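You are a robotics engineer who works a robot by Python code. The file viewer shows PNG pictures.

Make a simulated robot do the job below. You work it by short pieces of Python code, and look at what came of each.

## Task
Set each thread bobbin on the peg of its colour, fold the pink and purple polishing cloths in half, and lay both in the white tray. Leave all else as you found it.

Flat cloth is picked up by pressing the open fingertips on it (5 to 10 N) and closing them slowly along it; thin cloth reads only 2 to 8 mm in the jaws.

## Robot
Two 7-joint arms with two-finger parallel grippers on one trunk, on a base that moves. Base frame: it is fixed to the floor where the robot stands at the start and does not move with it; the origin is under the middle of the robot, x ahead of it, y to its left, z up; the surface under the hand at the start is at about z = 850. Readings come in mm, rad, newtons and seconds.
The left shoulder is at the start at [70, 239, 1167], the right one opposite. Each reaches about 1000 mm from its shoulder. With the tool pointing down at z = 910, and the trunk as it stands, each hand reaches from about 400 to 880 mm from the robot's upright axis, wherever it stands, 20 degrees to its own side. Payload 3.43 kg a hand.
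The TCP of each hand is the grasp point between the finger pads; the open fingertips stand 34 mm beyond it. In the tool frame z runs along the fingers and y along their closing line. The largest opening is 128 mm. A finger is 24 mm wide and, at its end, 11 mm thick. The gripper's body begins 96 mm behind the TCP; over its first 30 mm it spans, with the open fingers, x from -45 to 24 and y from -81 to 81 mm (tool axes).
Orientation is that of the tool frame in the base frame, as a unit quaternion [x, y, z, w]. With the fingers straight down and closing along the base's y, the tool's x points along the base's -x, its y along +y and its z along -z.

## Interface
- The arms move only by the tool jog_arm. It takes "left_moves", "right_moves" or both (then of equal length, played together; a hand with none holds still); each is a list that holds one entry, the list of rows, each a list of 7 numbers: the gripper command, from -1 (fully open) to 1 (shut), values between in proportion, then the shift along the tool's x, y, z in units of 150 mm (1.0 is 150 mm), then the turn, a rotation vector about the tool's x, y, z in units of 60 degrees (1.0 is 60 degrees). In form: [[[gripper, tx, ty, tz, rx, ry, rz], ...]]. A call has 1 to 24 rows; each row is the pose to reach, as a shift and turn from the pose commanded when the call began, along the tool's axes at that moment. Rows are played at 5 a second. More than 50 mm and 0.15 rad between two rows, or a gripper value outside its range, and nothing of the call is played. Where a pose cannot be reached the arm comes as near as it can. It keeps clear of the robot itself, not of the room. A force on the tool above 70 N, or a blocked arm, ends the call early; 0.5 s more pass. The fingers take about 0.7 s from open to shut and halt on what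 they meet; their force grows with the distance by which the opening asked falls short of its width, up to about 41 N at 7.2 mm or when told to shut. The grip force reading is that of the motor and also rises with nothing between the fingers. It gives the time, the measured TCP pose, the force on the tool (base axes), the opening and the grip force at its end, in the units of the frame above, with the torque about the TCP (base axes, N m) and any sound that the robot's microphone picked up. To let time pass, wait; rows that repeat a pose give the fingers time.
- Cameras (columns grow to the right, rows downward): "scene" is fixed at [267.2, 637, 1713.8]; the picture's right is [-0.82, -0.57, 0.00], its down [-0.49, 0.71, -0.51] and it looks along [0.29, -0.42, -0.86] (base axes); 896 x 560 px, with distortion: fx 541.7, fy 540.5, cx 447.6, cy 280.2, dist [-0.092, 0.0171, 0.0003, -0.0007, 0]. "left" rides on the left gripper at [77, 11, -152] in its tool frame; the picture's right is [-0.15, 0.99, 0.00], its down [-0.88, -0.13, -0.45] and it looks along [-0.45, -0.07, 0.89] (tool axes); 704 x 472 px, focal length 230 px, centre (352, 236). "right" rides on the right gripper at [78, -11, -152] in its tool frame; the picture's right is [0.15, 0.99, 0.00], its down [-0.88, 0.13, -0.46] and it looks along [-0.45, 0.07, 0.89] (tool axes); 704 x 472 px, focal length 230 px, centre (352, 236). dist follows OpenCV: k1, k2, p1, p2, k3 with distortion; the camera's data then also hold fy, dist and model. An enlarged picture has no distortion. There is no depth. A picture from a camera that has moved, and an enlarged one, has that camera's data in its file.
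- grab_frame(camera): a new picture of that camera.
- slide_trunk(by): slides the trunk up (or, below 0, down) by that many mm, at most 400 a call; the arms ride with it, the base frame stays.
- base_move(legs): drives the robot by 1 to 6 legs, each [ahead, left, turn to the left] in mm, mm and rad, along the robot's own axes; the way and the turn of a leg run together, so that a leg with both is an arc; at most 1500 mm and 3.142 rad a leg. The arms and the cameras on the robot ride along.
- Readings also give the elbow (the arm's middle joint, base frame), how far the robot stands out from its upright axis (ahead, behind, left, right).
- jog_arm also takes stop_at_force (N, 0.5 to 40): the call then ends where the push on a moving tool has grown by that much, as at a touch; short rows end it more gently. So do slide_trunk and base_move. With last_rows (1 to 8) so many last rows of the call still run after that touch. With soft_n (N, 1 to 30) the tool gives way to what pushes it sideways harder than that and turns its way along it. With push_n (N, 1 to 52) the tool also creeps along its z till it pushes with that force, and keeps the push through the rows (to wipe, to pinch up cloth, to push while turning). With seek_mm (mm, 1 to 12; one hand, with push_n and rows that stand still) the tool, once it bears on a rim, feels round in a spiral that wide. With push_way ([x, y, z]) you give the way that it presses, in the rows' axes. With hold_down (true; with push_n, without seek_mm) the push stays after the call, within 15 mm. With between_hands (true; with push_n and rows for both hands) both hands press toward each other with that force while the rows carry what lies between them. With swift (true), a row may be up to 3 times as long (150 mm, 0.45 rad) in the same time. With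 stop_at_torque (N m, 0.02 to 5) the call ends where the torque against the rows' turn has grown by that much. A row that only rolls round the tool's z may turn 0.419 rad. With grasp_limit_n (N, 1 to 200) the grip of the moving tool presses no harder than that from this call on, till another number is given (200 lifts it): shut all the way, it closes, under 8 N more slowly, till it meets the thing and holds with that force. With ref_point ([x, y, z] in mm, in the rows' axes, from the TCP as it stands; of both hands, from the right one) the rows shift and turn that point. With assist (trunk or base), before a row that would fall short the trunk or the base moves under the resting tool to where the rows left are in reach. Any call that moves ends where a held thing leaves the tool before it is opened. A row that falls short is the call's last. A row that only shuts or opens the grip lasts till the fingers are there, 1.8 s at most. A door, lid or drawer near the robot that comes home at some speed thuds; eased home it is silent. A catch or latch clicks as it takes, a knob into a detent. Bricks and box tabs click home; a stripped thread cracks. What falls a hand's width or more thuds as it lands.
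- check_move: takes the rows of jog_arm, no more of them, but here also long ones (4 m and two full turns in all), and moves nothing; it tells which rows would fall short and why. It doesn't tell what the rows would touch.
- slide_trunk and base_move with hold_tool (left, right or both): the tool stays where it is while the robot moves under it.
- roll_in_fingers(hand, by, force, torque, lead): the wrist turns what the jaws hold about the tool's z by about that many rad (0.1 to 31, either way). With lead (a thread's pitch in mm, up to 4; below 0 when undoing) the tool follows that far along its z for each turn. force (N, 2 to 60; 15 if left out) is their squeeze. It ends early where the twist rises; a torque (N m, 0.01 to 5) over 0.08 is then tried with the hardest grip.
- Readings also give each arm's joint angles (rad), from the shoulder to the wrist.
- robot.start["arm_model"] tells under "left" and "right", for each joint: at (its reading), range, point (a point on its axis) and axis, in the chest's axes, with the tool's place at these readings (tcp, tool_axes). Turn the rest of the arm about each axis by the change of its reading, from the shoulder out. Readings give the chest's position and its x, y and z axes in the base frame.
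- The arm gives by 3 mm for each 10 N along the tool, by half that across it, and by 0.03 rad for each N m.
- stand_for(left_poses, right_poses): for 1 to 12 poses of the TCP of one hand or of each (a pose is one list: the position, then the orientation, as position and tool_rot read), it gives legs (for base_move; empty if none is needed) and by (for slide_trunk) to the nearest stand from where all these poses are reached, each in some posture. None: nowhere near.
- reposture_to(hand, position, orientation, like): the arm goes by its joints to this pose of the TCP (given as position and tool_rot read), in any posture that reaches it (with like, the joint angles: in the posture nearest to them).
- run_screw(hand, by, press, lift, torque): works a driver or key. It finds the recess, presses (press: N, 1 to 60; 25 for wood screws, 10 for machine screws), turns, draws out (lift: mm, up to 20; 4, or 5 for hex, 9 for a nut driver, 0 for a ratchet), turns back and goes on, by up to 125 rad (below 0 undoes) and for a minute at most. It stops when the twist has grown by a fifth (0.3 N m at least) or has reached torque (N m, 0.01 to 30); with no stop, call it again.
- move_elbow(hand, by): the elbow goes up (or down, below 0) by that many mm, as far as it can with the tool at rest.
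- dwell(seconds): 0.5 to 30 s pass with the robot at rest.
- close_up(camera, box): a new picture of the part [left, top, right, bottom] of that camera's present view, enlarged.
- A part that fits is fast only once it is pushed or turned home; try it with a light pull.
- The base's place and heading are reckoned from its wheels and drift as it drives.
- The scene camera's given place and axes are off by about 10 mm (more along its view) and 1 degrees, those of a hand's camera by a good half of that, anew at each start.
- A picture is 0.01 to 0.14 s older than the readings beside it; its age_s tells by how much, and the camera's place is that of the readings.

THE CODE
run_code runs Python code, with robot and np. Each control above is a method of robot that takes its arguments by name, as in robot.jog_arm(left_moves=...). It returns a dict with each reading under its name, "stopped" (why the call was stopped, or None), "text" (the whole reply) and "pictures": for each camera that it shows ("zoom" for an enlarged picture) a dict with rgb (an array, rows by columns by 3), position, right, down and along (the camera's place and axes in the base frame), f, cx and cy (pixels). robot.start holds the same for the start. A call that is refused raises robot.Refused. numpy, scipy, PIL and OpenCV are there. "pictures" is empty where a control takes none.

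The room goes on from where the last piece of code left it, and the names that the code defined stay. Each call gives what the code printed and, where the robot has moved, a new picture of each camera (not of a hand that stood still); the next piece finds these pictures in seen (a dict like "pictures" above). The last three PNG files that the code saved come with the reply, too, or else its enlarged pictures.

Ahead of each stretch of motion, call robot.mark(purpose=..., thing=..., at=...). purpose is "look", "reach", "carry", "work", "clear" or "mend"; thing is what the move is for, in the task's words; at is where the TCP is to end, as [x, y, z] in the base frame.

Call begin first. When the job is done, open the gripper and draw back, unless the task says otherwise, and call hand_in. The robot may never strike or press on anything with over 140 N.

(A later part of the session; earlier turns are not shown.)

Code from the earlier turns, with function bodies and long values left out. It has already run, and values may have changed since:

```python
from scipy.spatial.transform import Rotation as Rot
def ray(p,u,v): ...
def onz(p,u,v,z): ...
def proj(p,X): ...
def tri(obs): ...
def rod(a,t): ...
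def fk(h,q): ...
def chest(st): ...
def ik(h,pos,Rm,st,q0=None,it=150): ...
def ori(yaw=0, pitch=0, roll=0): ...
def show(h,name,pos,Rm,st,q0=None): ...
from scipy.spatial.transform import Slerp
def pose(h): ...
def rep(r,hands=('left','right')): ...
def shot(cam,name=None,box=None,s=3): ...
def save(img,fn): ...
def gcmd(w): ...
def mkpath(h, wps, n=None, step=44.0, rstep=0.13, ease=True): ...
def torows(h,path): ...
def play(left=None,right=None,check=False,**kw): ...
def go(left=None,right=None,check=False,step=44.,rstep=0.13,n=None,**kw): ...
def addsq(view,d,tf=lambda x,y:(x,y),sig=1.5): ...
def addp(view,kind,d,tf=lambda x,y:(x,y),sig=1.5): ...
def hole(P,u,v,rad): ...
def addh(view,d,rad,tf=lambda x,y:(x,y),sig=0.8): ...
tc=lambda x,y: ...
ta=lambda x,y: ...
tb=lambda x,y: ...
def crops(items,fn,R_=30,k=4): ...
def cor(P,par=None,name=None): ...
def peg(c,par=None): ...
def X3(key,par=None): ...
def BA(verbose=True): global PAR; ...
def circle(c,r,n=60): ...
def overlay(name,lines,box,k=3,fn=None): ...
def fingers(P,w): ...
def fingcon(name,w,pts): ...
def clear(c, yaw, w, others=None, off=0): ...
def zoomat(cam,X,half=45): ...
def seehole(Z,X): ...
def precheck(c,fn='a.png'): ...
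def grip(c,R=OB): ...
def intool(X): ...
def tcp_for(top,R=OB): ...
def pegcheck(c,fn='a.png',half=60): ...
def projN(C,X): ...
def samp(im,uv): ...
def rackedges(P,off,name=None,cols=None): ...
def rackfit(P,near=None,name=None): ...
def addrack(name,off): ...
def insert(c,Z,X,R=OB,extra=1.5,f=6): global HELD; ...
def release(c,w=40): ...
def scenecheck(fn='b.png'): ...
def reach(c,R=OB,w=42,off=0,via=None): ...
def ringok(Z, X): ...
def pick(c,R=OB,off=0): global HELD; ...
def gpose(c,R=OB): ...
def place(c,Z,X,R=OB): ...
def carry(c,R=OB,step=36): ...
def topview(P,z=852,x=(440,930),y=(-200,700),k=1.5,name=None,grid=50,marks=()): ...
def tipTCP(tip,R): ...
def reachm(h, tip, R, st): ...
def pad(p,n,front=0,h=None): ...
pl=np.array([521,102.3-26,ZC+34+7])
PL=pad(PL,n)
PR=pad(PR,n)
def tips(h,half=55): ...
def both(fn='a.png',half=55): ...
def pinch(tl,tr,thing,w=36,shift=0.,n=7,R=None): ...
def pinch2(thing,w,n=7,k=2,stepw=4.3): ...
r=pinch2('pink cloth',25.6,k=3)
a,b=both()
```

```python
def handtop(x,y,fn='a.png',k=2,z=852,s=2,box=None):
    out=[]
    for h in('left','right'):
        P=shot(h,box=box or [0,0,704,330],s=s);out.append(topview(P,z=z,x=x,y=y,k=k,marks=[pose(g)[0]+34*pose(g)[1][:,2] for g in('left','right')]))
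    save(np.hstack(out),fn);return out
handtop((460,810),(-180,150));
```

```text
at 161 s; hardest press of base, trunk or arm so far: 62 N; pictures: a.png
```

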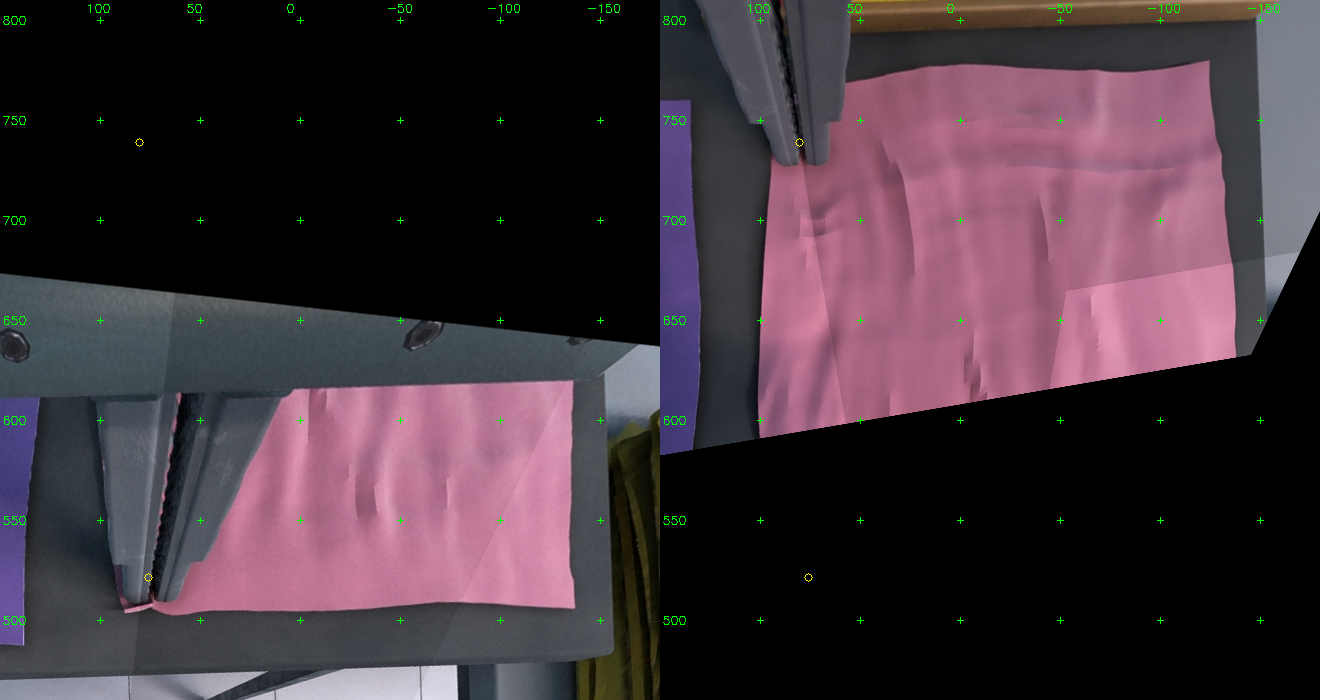

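```python
def foldpath(h,end,roll=35,peak=68,n=18,yaw=1.5):
    p0,R0_=pose(h);t0=p0+34*R0_[:,2];out=[]
    s=np.arange(1,n+1)/n;s=0.6*s+0.4*(1-np.cos(np.pi*s))/2
    for u in s:
        th=np.pi*u;f=0.55*(1-np.cos(th))/2+0.45*u
        tip=t0+(np.array(end)-t0)*f+[0,0,(peak-(end[2]-t0[2])/2)*np.sin(th)]
        R=ori(yaw,0,roll*min(1,u*1.1));out.append((tipTCP(tip,R),R,0))
    return out
FL=foldpath('left',[535,-97,872]);FR=foldpath('right',[753,-90,872])
for a in FL:print((a[0]+34*a[1][:,2]).round(),end=' ')
c=play(left=FL,right=FR,check=True)
if 'every row' in c['text']:
    robot.mark(purpose='work',thing='pink cloth',at=FL[-1][0].tolist())
    r=play(left=FL,right=FR);print(r['chest position'])
    handtop((460,810),(-180,150),z=856);both('b.png',80)
```

```text
[522.  72. 859.] [522.  68. 867.] [522.  62. 876.] [523.  54. 885.] [524.  44. 895.] [525.  33. 904.] [526.  19. 911.] [527.   5. 917.] [528. -11. 920.] [529. -26. 920.] [531. -41. 918.] [532. -54. 914.] [533. -66. 908.] [533. -76. 901.] [534. -83. 893.] [534. -89. 885.] [535. -94. 878.] [535. -97. 872.] every row is in reach
t 165.5 stopped None
  left [534.9, -118.8, 897.5] [-0.013, 0.954, 0.299, -0.003] F [1.1, -2.0, 0.3] w 1.2 gf 41.0 elb [536.0, 63.0, 1219.0]
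  right [754.0, -112.4, 896.6] [-0.015, 0.954, 0.299, -0.005] F [-2.9, 0.5, 0.4] w 2.7 gf 5.8 elb [490.0, -453.0, 1132.0]
[84.7, -6.1, 1287.3]
at 165 s; hardest press of base, trunk or arm so far: 62 N; pictures: scene, right, left, a.png, b.png
```

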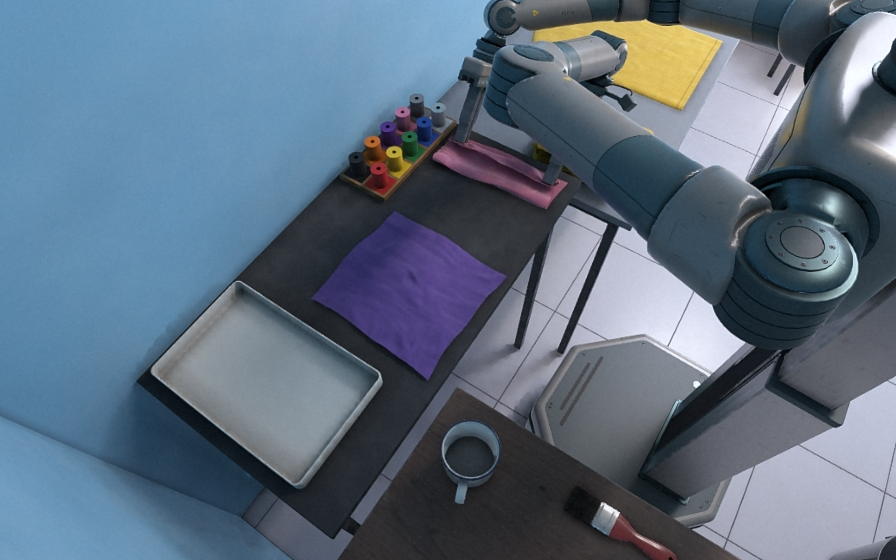

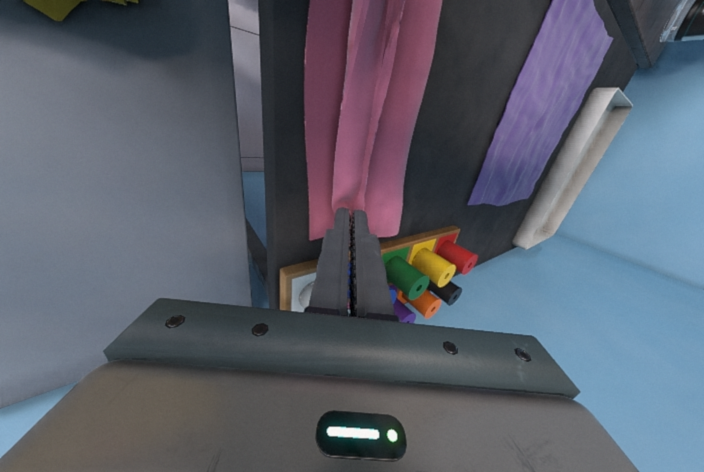

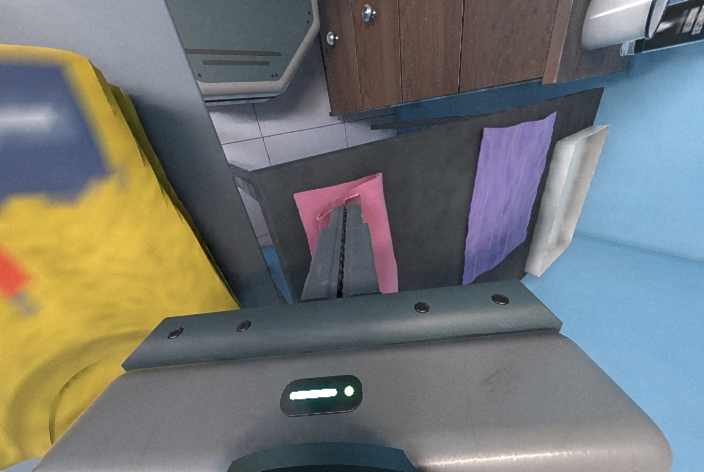

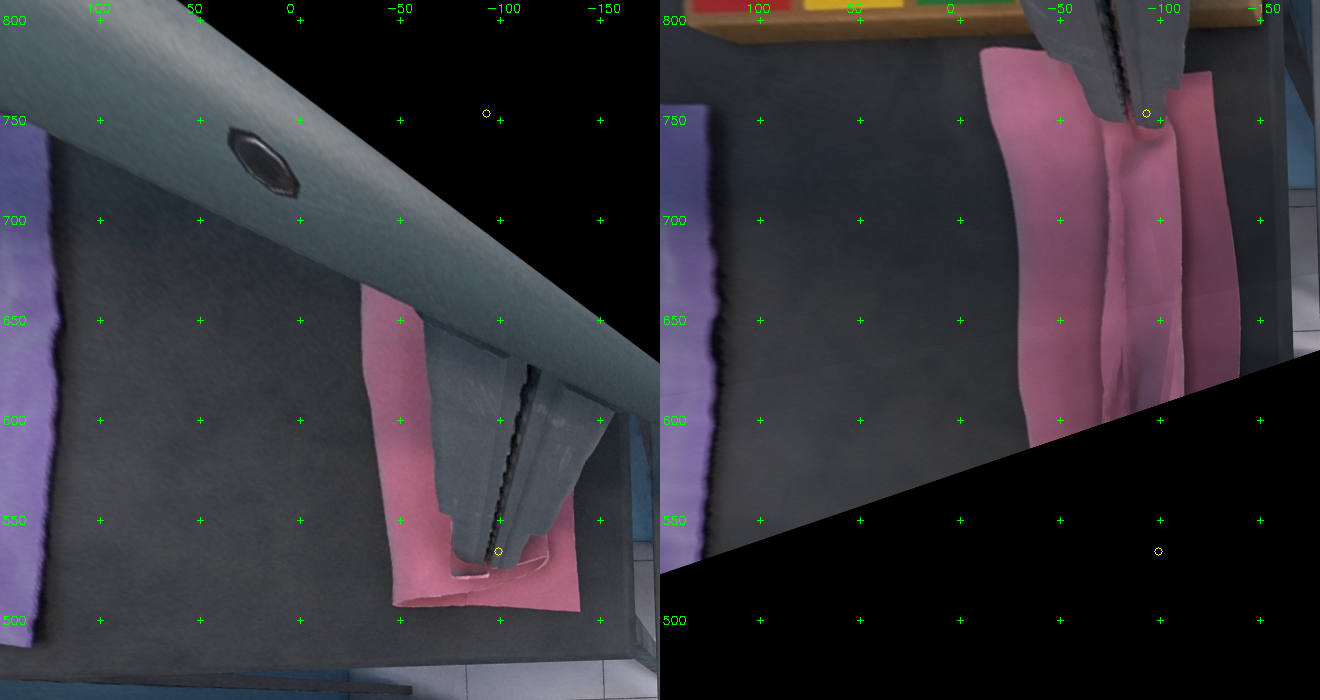

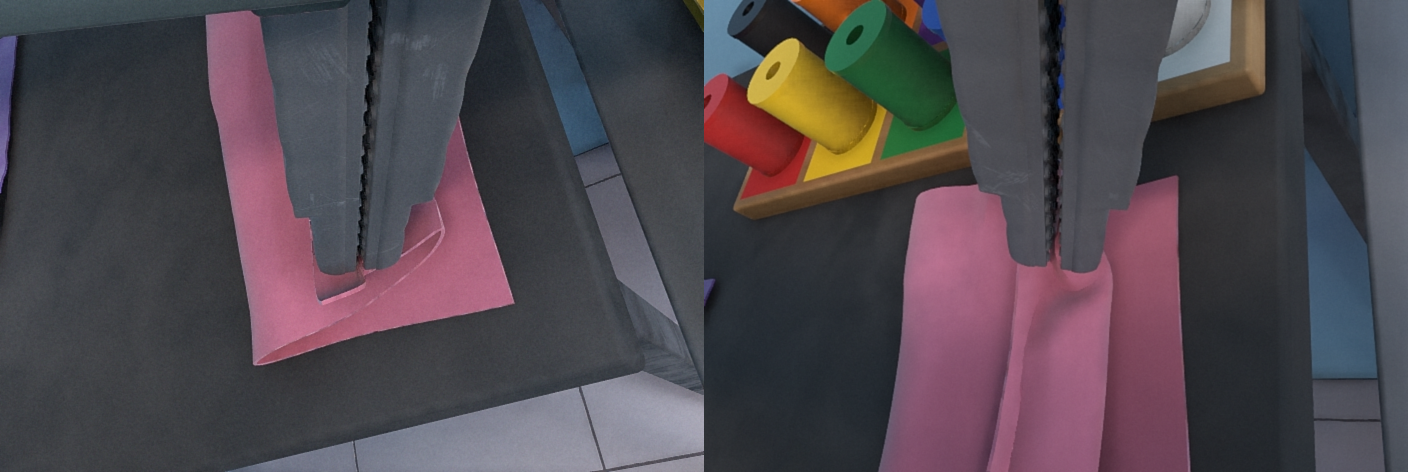

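```python
def tip(h): p,R=pose(h);return p+34*R[:,2]
def tpath(h,pts,step=25,n=None,w=0):
    return mkpath(h,[(tipTCP(t,R),R,w) for t,R in pts],step=step,n=n,rstep=0.1)
def two(ptsL,ptsR,step=25,w=0):
    n=max(len(tpath('left',ptsL,step)),len(tpath('right',ptsR,step)))
    return tpath('left',ptsL,step,n,w),tpath('right',ptsR,step,n,w)
R30=ori(1.5,0,30)
prof=[(-70,935),(0,995),(80,1050),(132,1078)]
PL,PR=two([([x,y,z],R30) for x,(y,z) in zip((533,530,527,526),prof)],[([x,y+6,z],R30) for x,(y,z) in zip((751,748,745,743),prof)],step=24)
c=play(left=PL,right=PR,check=True);print(len(PL))
if 'every row' in c['text']:
    robot.mark(purpose='mend',thing='pink cloth',at=PL[-1][0].tolist())
    r=play(left=PL,right=PR)
    A=shot('left',box=[150,0,600,330],s=2);B=shot('right',box=[150,0,600,330],s=2);save(np.hstack([A['rgb'][::-1,::-1],B['rgb'][::-1,::-1]]),'a.png')
```

```text
every row is in reach
15
t 169.0 stopped None
  left [527.8, 116.1, 1107.5] [-0.011, 0.966, 0.26, -0.005] F [-0.1, -1.8, 0.2] w 1.2 gf 41.0 elb [544.0, 312.0, 1438.0]
  right [744.1, 123.0, 1107.5] [-0.011, 0.966, 0.259, -0.002] F [-1.1, 0.7, -0.6] w 2.7 gf 6.3 elb [575.0, -285.0, 1256.0]
at 170 s; hardest press of base, trunk or arm so far: 62 N; pictures: scene, right, left, a.png
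```

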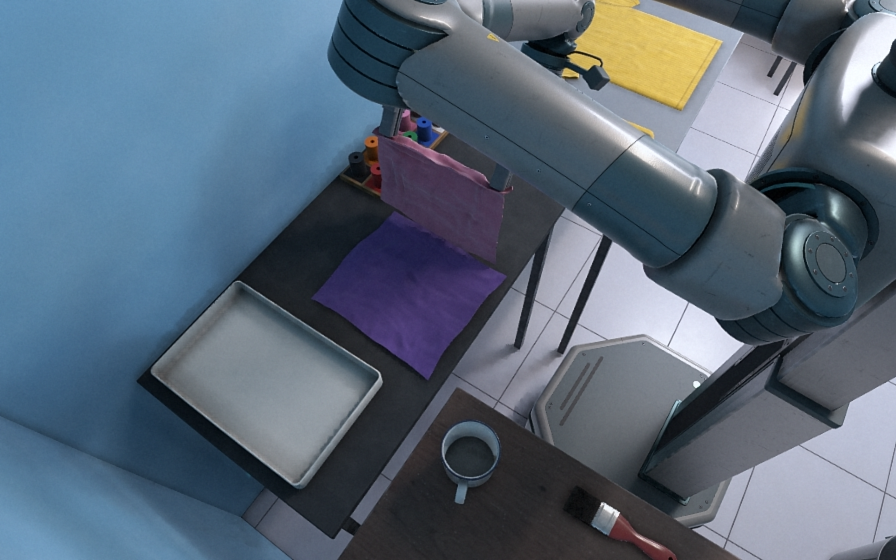

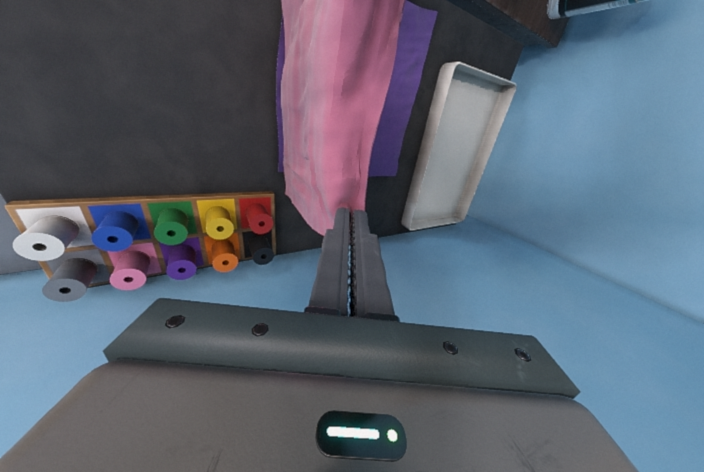

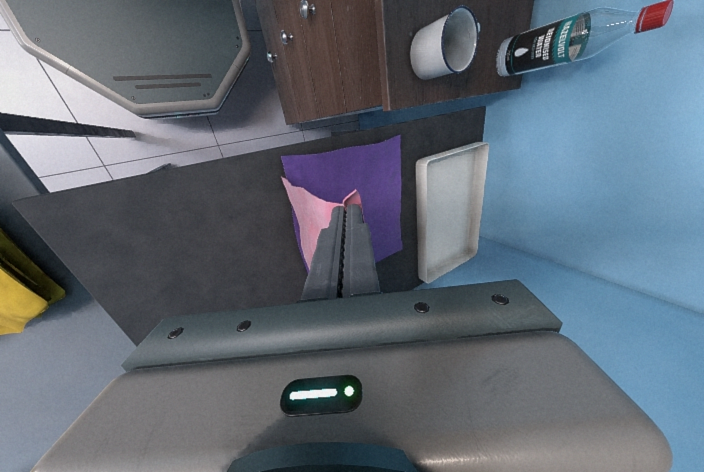

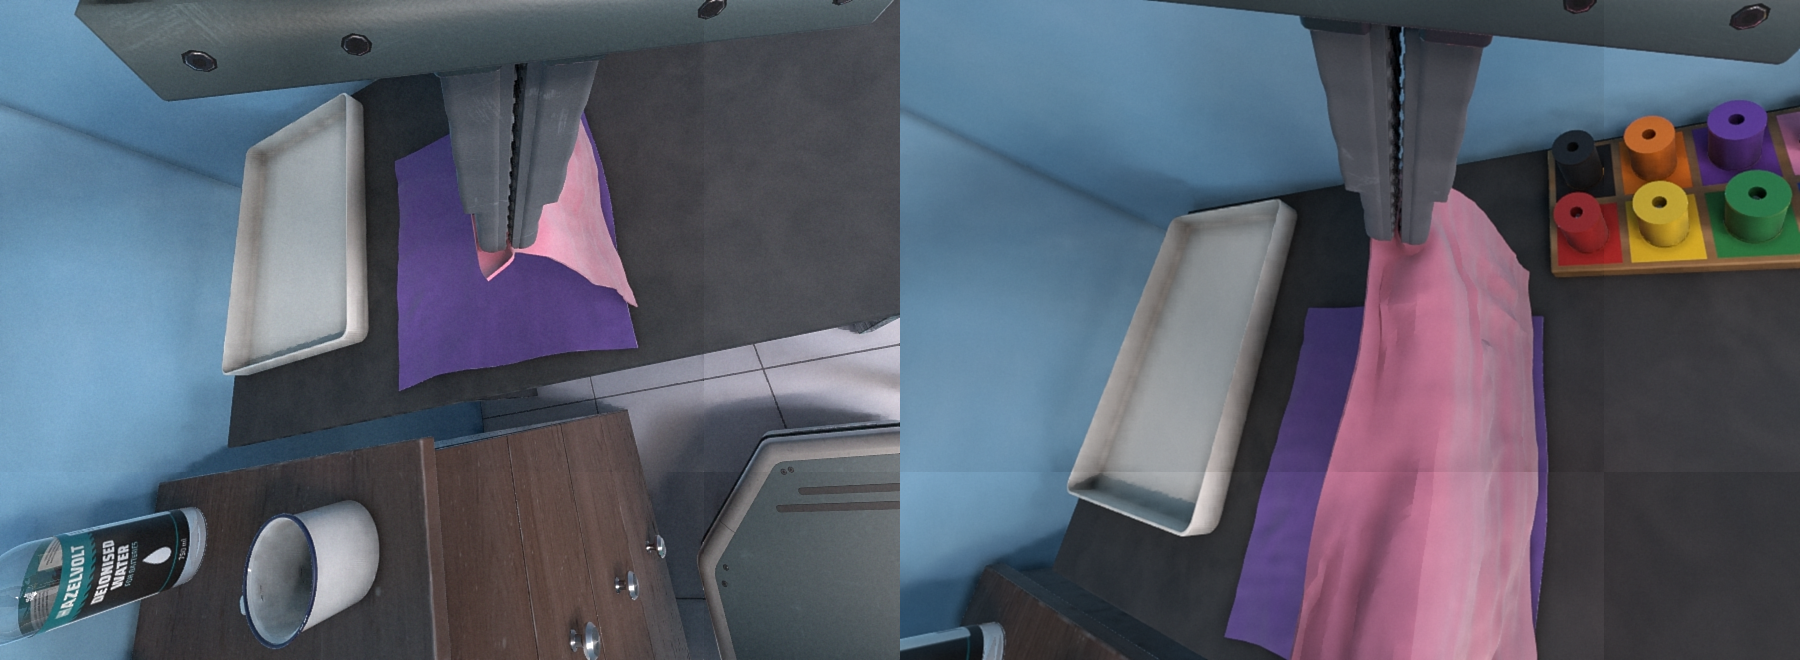

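```python
def fr(cam): P=dict(robot.grab_frame(camera=cam)['pictures'][cam]);P['cam']=cam;return P
Sn,Ln,Rn=fr('scene'),fr('left'),fr('right')
print(tri([(cor(Sn),495,261),(cor(Ln),281,177)]),tri([(cor(Sn),381,200),(cor(Rn),285.5,194)]))
print('held corner',tri([(cor(Sn),513,188),(cor(Ln),356,190)]),tip('left'),tip('right'))
z=robot.close_up(camera='scene',box=[360,110,540,280])
```

```text
(array([518.7, 128.5, 865.6]), [1.9, 1.9]) (array([788.2, 141. , 874.3]), [1.2, 1.2])
held corner (array([ 500.3,  135.1, 1093.7]), [0.0, 0.0]) [ 527.3  133.2 1078.1] [ 743.8  140.  1078.1]
at 170 s; hardest press of base, trunk or arm so far: 62 N; pictures: 360_zoom.png
```

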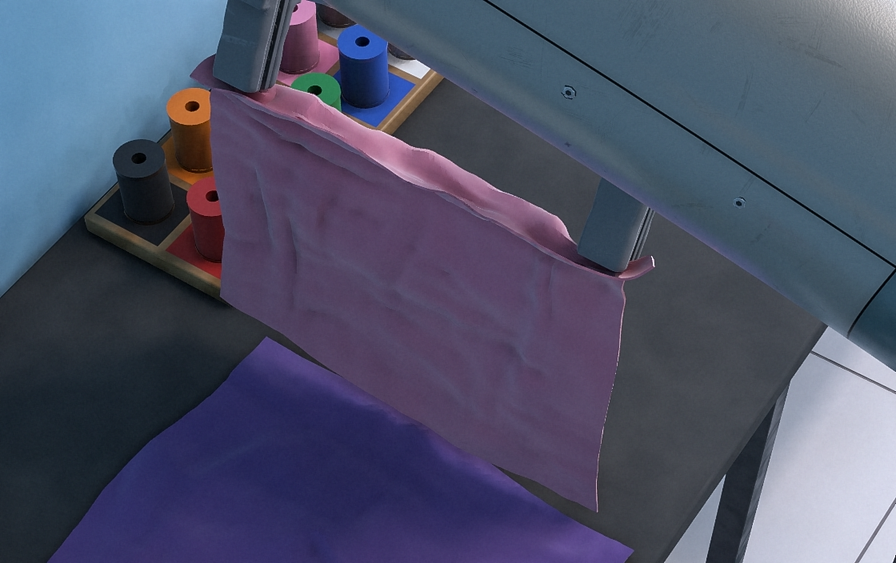

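```python
prof=[(112,1067),(76,1048),(15,990),(-46,929)]
PL,PR=two([([x,y,z],R30) for x,(y,z) in zip((522,519,519,519),prof)],[([x,y+7,z-8],R30) for x,(y,z) in zip((739,736,736,736),prof)],step=17)
c=play(left=PL,right=PR,check=True);print(len(PL))
if 'every row' in c['text']:
    robot.mark(purpose='work',thing='pink cloth',at=PL[-1][0].tolist())
    r=play(left=PL,right=PR)
    Sn=shot('scene',box=[350,110,600,300],s=3);save(topview(Sn,x=(460,830),y=(-180,200),k=2,marks=[tip('left'),tip('right')]),'a.png');save(Sn['rgb'],'c.png')
    handtop((460,830),(-180,200),fn='b.png');
```

```text
every row is in reach
16
t 175.0 stopped None
  left [519.0, -63.4, 959.3] [-0.012, 0.966, 0.258, -0.002] F [0.5, -1.7, 0.5] w 1.2 gf 41.2 elb [561.0, 120.0, 1318.0]
  right [736.4, -56.0, 950.5] [-0.011, 0.966, 0.26, -0.002] F [-1.6, 0.1, -1.0] w 2.7 gf 6.2 elb [515.0, -431.0, 1164.0]
at 175 s; hardest press of base, trunk or arm so far: 62 N; pictures: scene, right, left, a.png, c.png, b.png
```

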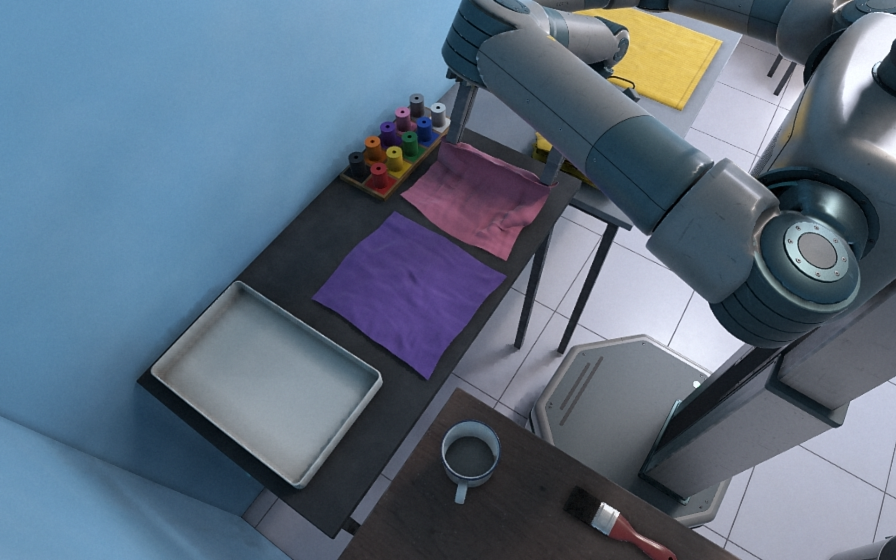

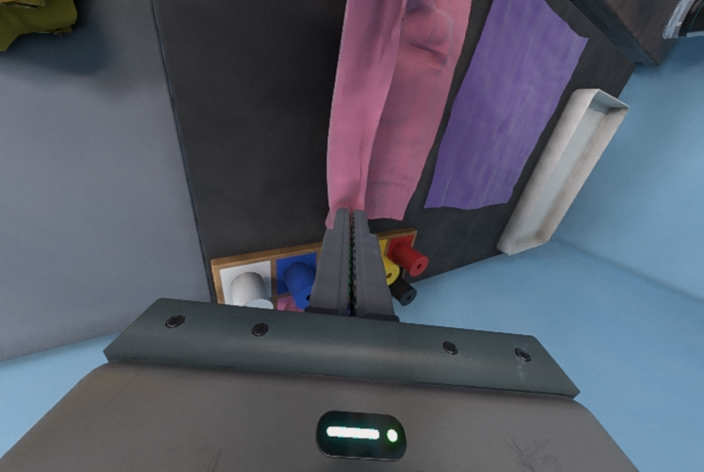

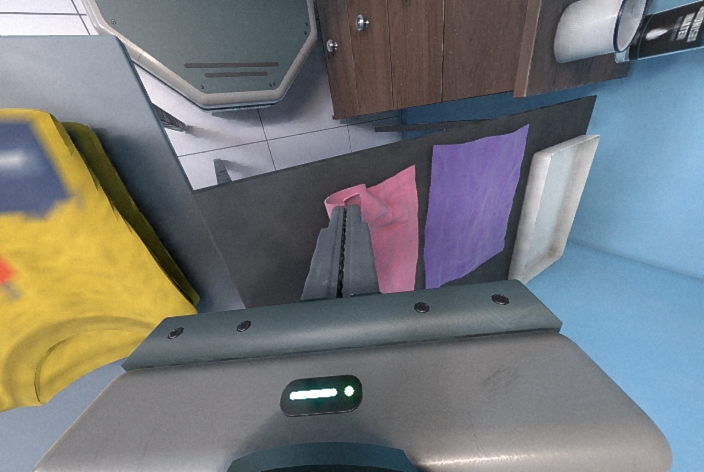

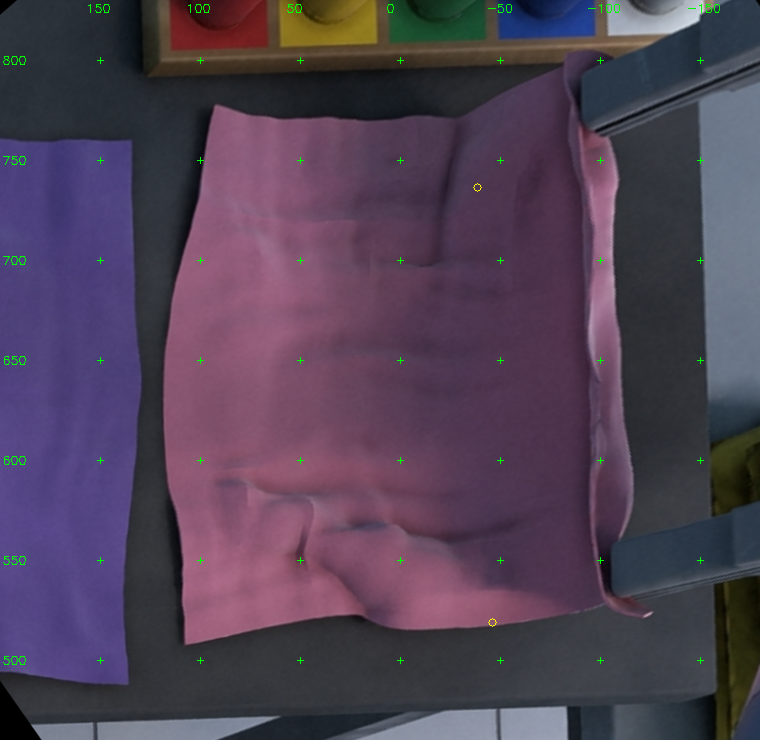

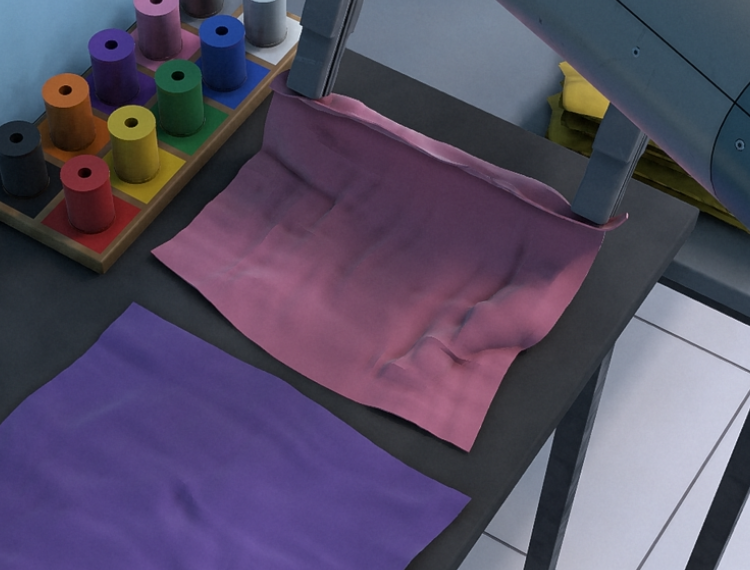

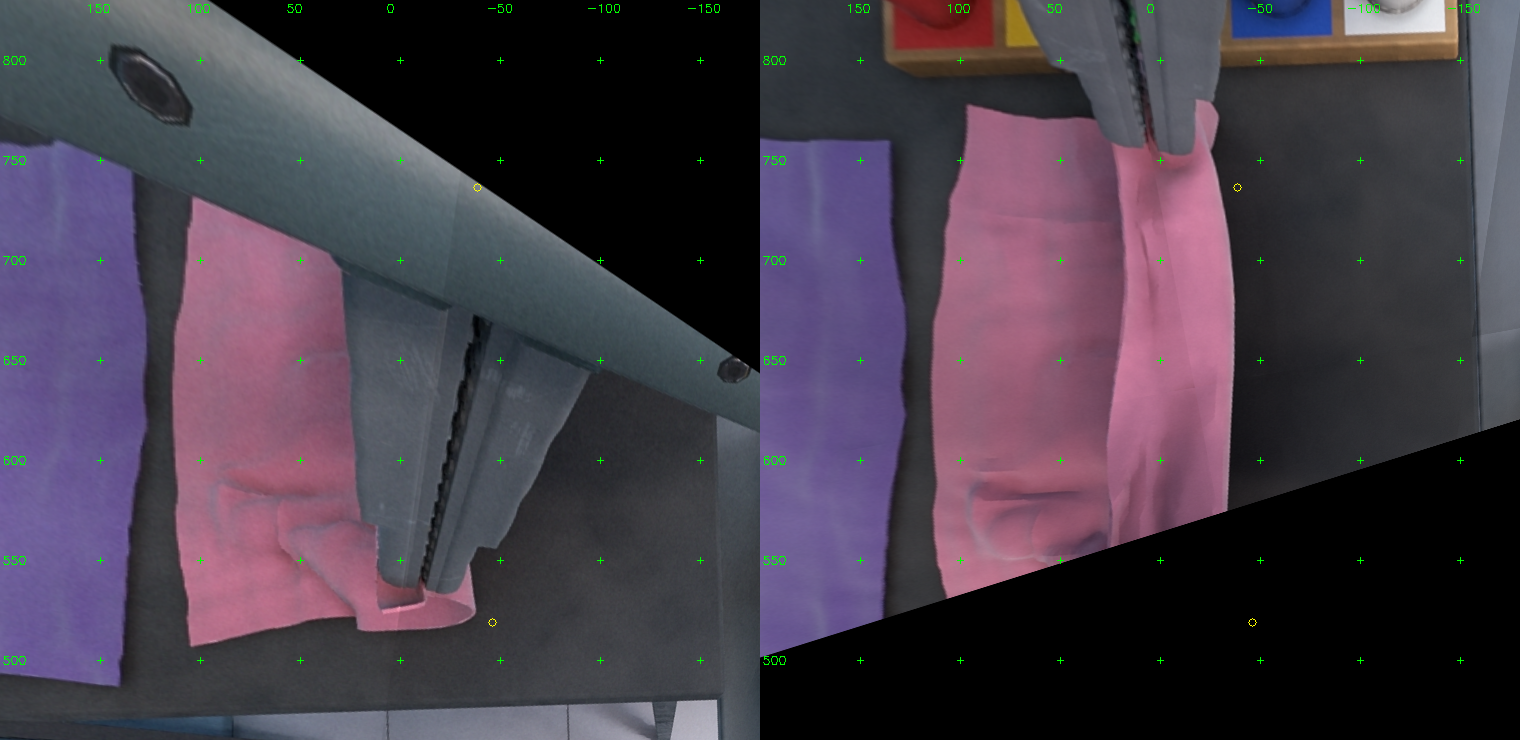

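```python
prof=[(-44,919,30),(-5,912,28),(38,893,22),(68,866,15)]
PL,PR=two([([x,y,z],ori(1.5,0,ro)) for x,(y,z,ro) in zip((520,524,529,532),prof)],[([x,y+dy,z+dz],ori(1.5,0,ro)) for x,dy,dz,(y,z,ro) in zip((737,741,746,749),(5,0,-5,-7),(-5,-2,0,0),prof)],step=13)
c=play(left=PL,right=PR,check=True);print(len(PL))
def scenetop(fn='a.png',box=[350,110,600,300],x=(460,830),y=(-180,200),z=856,fn2='c.png'):
    Sn=shot('scene',box=box,s=3);save(topview(Sn,z=z,x=x,y=y,k=2,marks=[tip('left'),tip('right')]),fn)
    if fn2:save(Sn['rgb'],fn2)
if 'every row' in c['text']:
    robot.mark(purpose='work',thing='pink cloth',at=PL[-1][0].tolist())
    r=play(left=PL,right=PR)
    handtop((460,830),(-180,200),fn='b.png',z=854);both('a.png',80)
```

```text
every row is in reach
13
t 179.1 stopped None
  left [532.3, 60.1, 898.8] [-0.013, 0.991, 0.132, -0.002] F [0.2, -1.3, 0.3] w 1.2 gf 40.9 elb [575.0, 287.0, 1298.0]
  right [748.6, 52.1, 898.7] [-0.015, 0.992, 0.129, -0.003] F [-0.8, 0.3, 0.5] w 2.7 gf 6.2 elb [560.0, -288.0, 1172.0]
at 179 s; hardest press of base, trunk or arm so far: 62 N; pictures: scene, right, left, b.png, a.png
```

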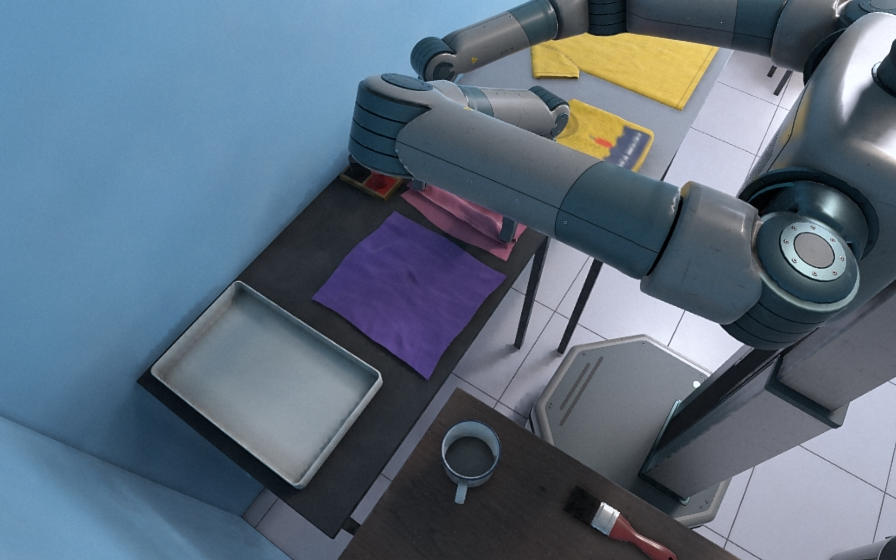

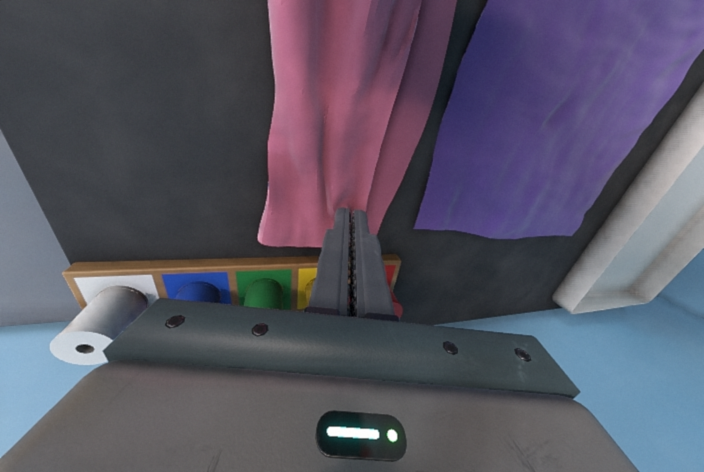

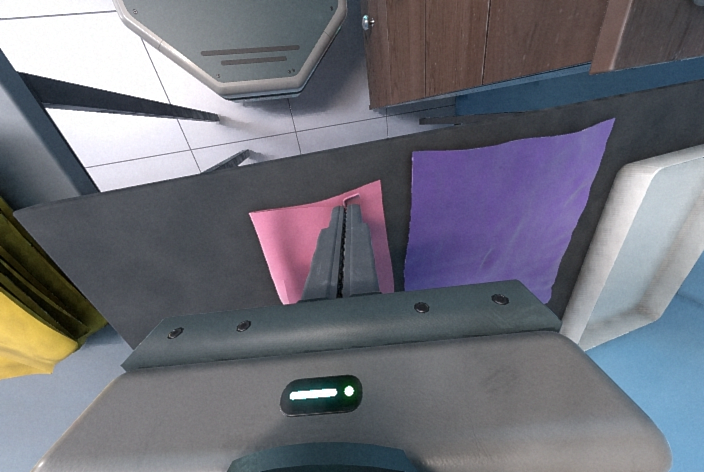

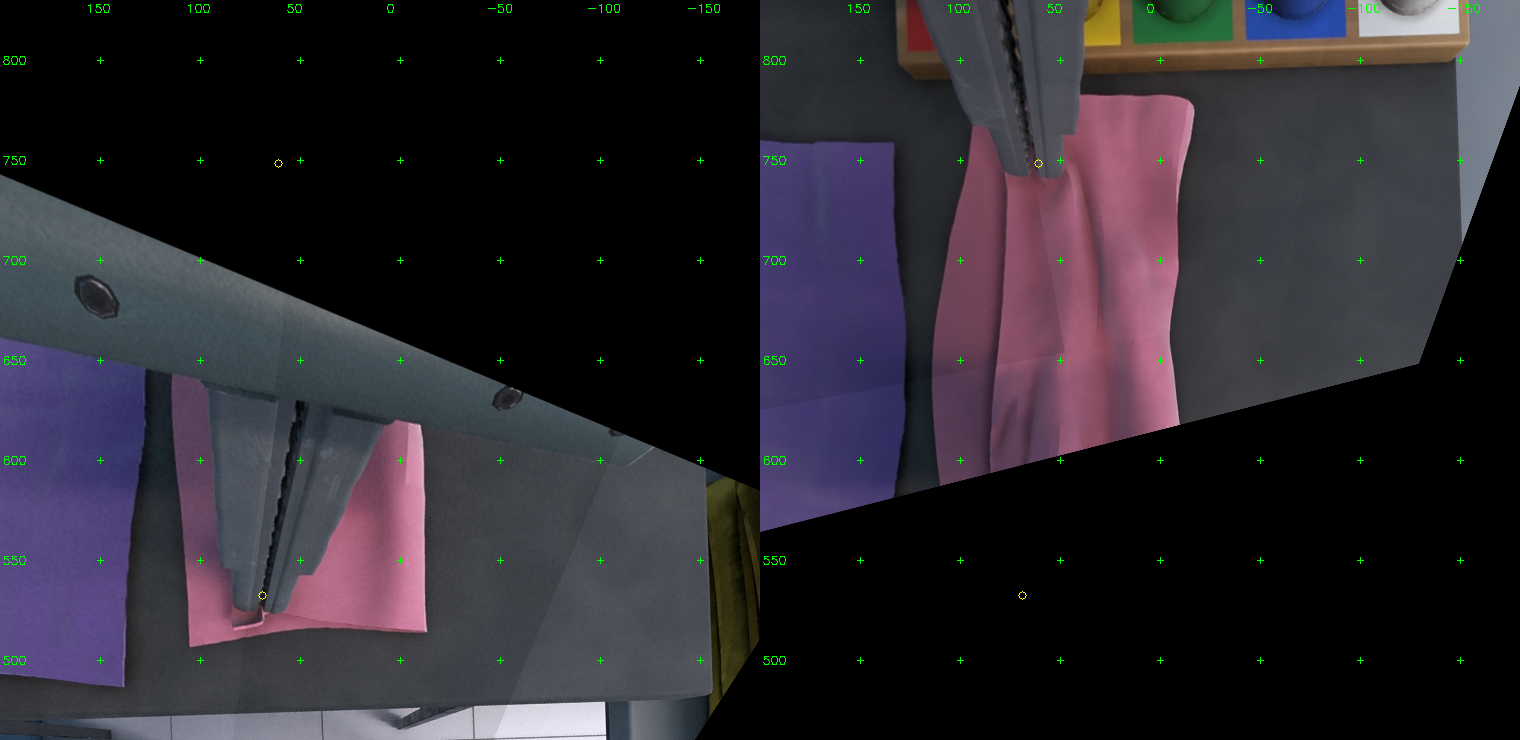

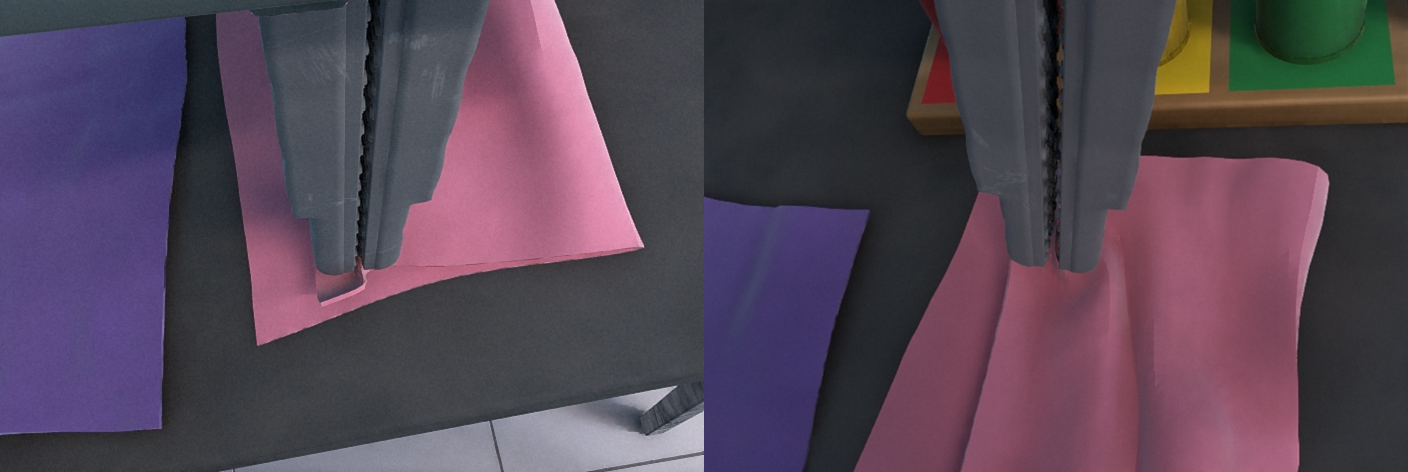

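```python
def letgo(thing,zt=856.5,dy=14,w=34,R=None,up=(0,0,60),R2=None):
    out={}
    for h in('left','right'):
        t=tip(h);R0_=pose(h)[1];Rr=R if R is not None else R0_
        Rm=Slerp([0,1],Rot.from_matrix([R0_,Rr]))
        e=np.array([t[0],t[1]+np.sign(dy)*2,zt]);p=[]
        for u in(.5,1.):Ru=Rm(u).as_matrix();p.append((tipTCP(t+(e-t)*u,Ru),Ru,0))
        for u in(.35,.7,1.):p.append((tipTCP(e+[0,dy*u,0],Rr),Rr,w*u))
        e=e+[0,dy,0]
        for u in(.12,.4,.75,1.):p.append((tipTCP(e+np.array(up)*u,Rr),Rr,w+2))
        out[h]=p
    robot.mark(purpose='clear',thing=thing,at=out['left'][-1][0].tolist())
    return play(**out)
r=letgo('pink cloth',R=ori(1.5,0,0),up=(0,10,80))
handtop((460,830),(-180,200),fn='b.png',z=854);
```

```text
t 182.1 stopped None
  left [532.0, 95.7, 970.3] [-0.014, 1.0, -0.001, 0.001] F [-0.2, -0.2, 0.4] w 34.2 gf 0.0 elb [540.0, 406.0, 1341.0]
  right [748.9, 87.0, 970.0] [-0.013, 1.0, -0.001, -0.001] F [0.4, 0.0, -0.6] w 36.6 gf 0.0 elb [574.0, -205.0, 1236.0]
at 182 s; hardest press of base, trunk or arm so far: 62 N; pictures: scene, right, left, b.png
```

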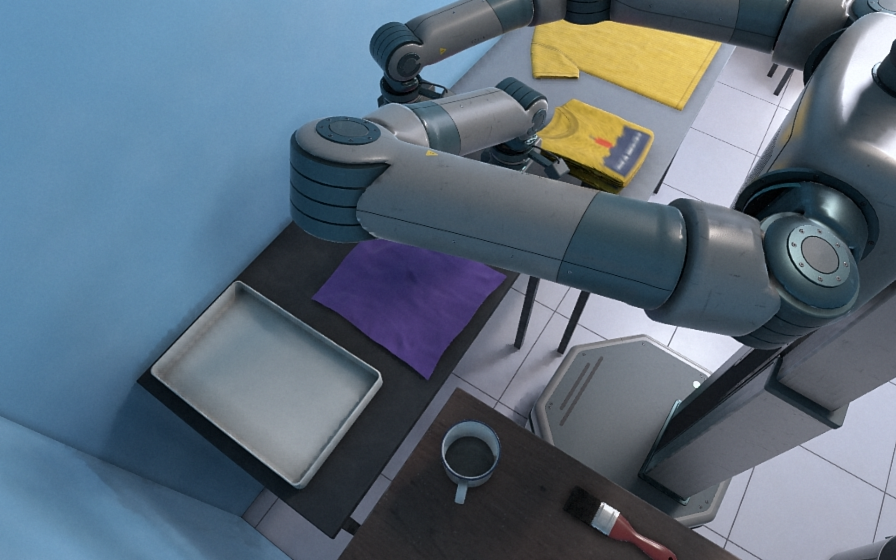

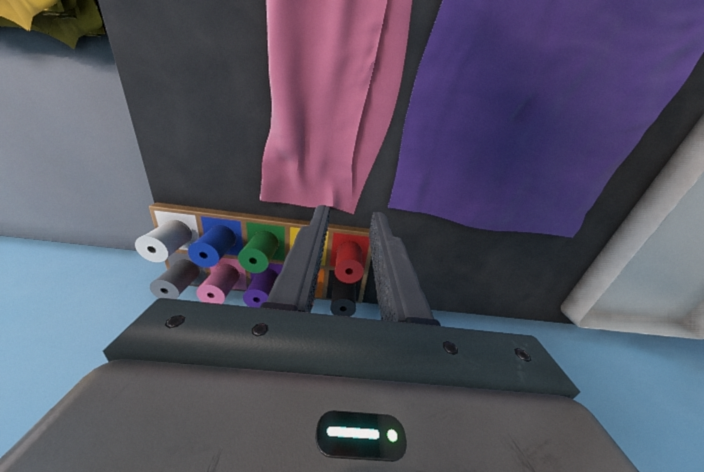

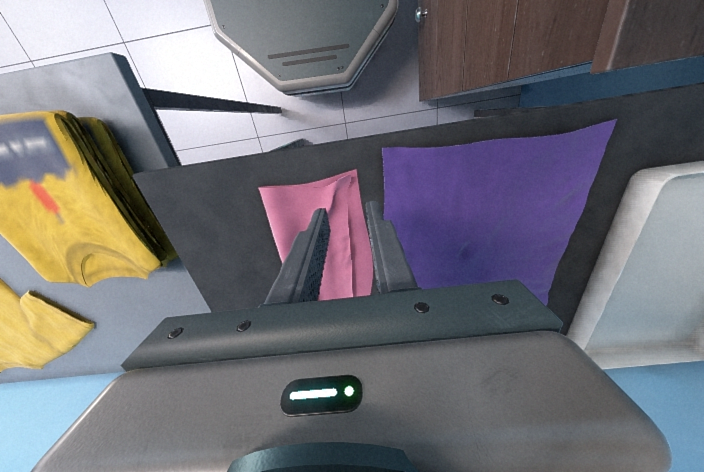

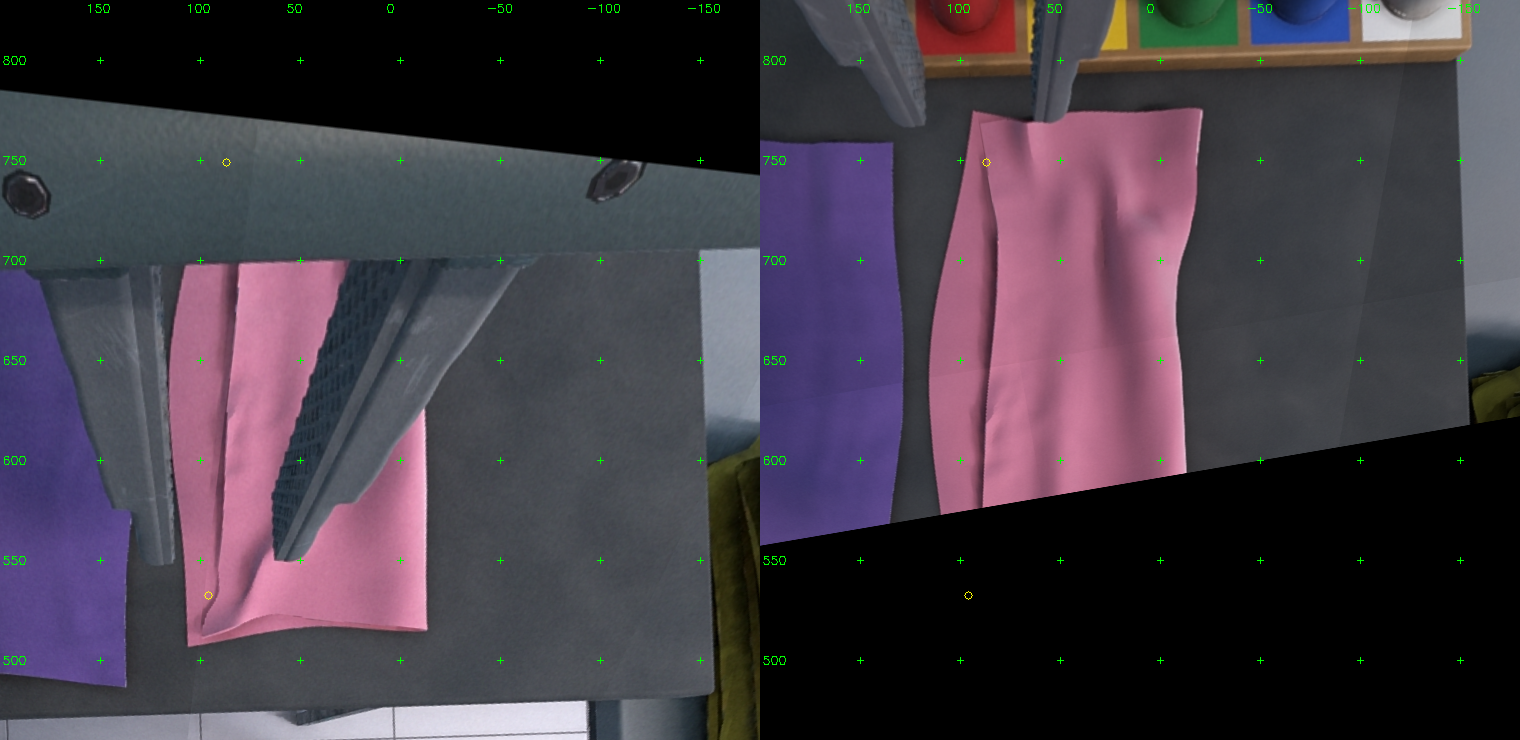

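```python
for st in[(125,25,33,1287),(125,25,35,1287),(125,25,35,1240),(125,25,37,1287)]:
    print(st,'pink',reachm('left',(548,12,852),ori(),st),'purple',reachm('right',(735,275,852),ori(),st))
    for p in(0,10,15):print('   pitch',p,[reachm('right',t,ori(0,p,ro),st)[0] for t,ro in(((797,612,990),40),((797,482,862),25),((797,612,868),42))])
st=(125,25,35,1287)
for n,t,R_ in[('pink',(548,12,852),ori()),('purple',(517,159,852),ori()),('purple up',(517,150,1078),ori(0,0,-20)),('purple lay',(517,310,925),ori(0,0,-20)),('tray',(605,612,990),ori(0,10,40)),('tray',(605,482,862),ori(0,10,25)),('tray',(605,612,868),ori(0,10,42))]:
    show('left',n,tipTCP(t,R_),R_,st,r['left_joint angles'])
for n,t,R_ in[('purple up',(735,150,1078),ori(0,0,-20)),('purple lay',(735,310,925),ori(0,0,-20)),('purple end',(735,210,866),ori(0,0,-15))]:
    show('right',n,tipTCP(t,R_),R_,st,r['right_joint angles']);print(reachm('right',t,R_,st))
```

```text
(125, 25, 33, 1287) pink (187, -242) purple (154, 124)
   pitch 0 [9, 45, -11]
   pitch 10 [36, 73, 14]
   pitch 15 [46, 84, 23]
(125, 25, 35, 1287) pink (181, -254) purple (163, 146)
   pitch 0 [18, 53, -3]
   pitch 10 [45, 81, 22]
   pitch 15 [55, 92, 32]
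(125, 25, 35, 1240) pink (193, -254) purple (174, 146)
   pitch 0 [22, 63, 9]
   pitch 10 [49, 92, 35]
   pitch 15 [60, 104, 45]
(125, 25, 37, 1287) pink (175, -266) purple (171, 168)
   pitch 0 [27, 61, 6]
   pitch 10 [53, 90, 31]
   pitch 15 [63, 101, 40]
  left  pink           err   0.3 q [ 1.28 -0.35 -1.8   1.6   1.29 -1.46  1.38] elbow [ 453.  333. 1169.] wrist [ 548.   12. 1122.]
  left  purple         err   0.0 q [ 1.55 -0.08 -2.02  1.88  1.4  -1.15  1.39] elbow [ 431.  453. 1266.] wrist [ 517.  159. 1122.]
  left  purple up      err   0.2 q [ 1.77  0.19 -1.66  2.01  1.87 -1.11  1.15] elbow [ 363.  541. 1372.] wrist [ 517.  242. 1332.]
  left  purple lay     err   0.0 q [ 1.59  0.45 -1.91  1.9   1.75 -1.    0.73] elbow [ 283.  621. 1287.] wrist [ 517.  402. 1179.]
  left  tray           err   0.2 q [ 1.86  0.3  -2.29  1.73  1.12 -1.31  0.89] elbow [ 319.  578. 1389.] wrist [ 558.  441. 1194.]
  left  tray           err   0.0 q [ 1.66  0.19 -2.24  1.71  1.13 -1.18  1.07] elbow [ 362.  553. 1309.] wrist [ 558.  370. 1103.]
  left  tray           err   0.0 q [ 1.66  0.21 -2.4   1.6   0.97 -1.24  1.03] elbow [ 356.  560. 1306.] wrist [ 558.  434. 1066.]
  right purple up      err   0.0 q [ 1.67  0.6  -1.6   1.7  -1.44  1.93 -1.43] elbow [ 748.  -95. 1323.] wrist [ 735.  242. 1332.]
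(206, 173)
  right purple lay     err   0.0 q [ 1.45  0.19 -1.68  1.13 -1.62  1.75 -1.59] elbow [ 697.   71. 1236.] wrist [ 735.  402. 1179.]
(82, 42)
  right purple end     err   0.0 q [ 1.38  0.48 -1.7   1.51 -1.71  1.6  -1.47] elbow [ 736.  -48. 1208.] wrist [ 735.  280. 1127.]
(161, 142)
at 182 s; hardest press of base, trunk or arm so far: 62 N; pictures: none, as the robot has not moved
```

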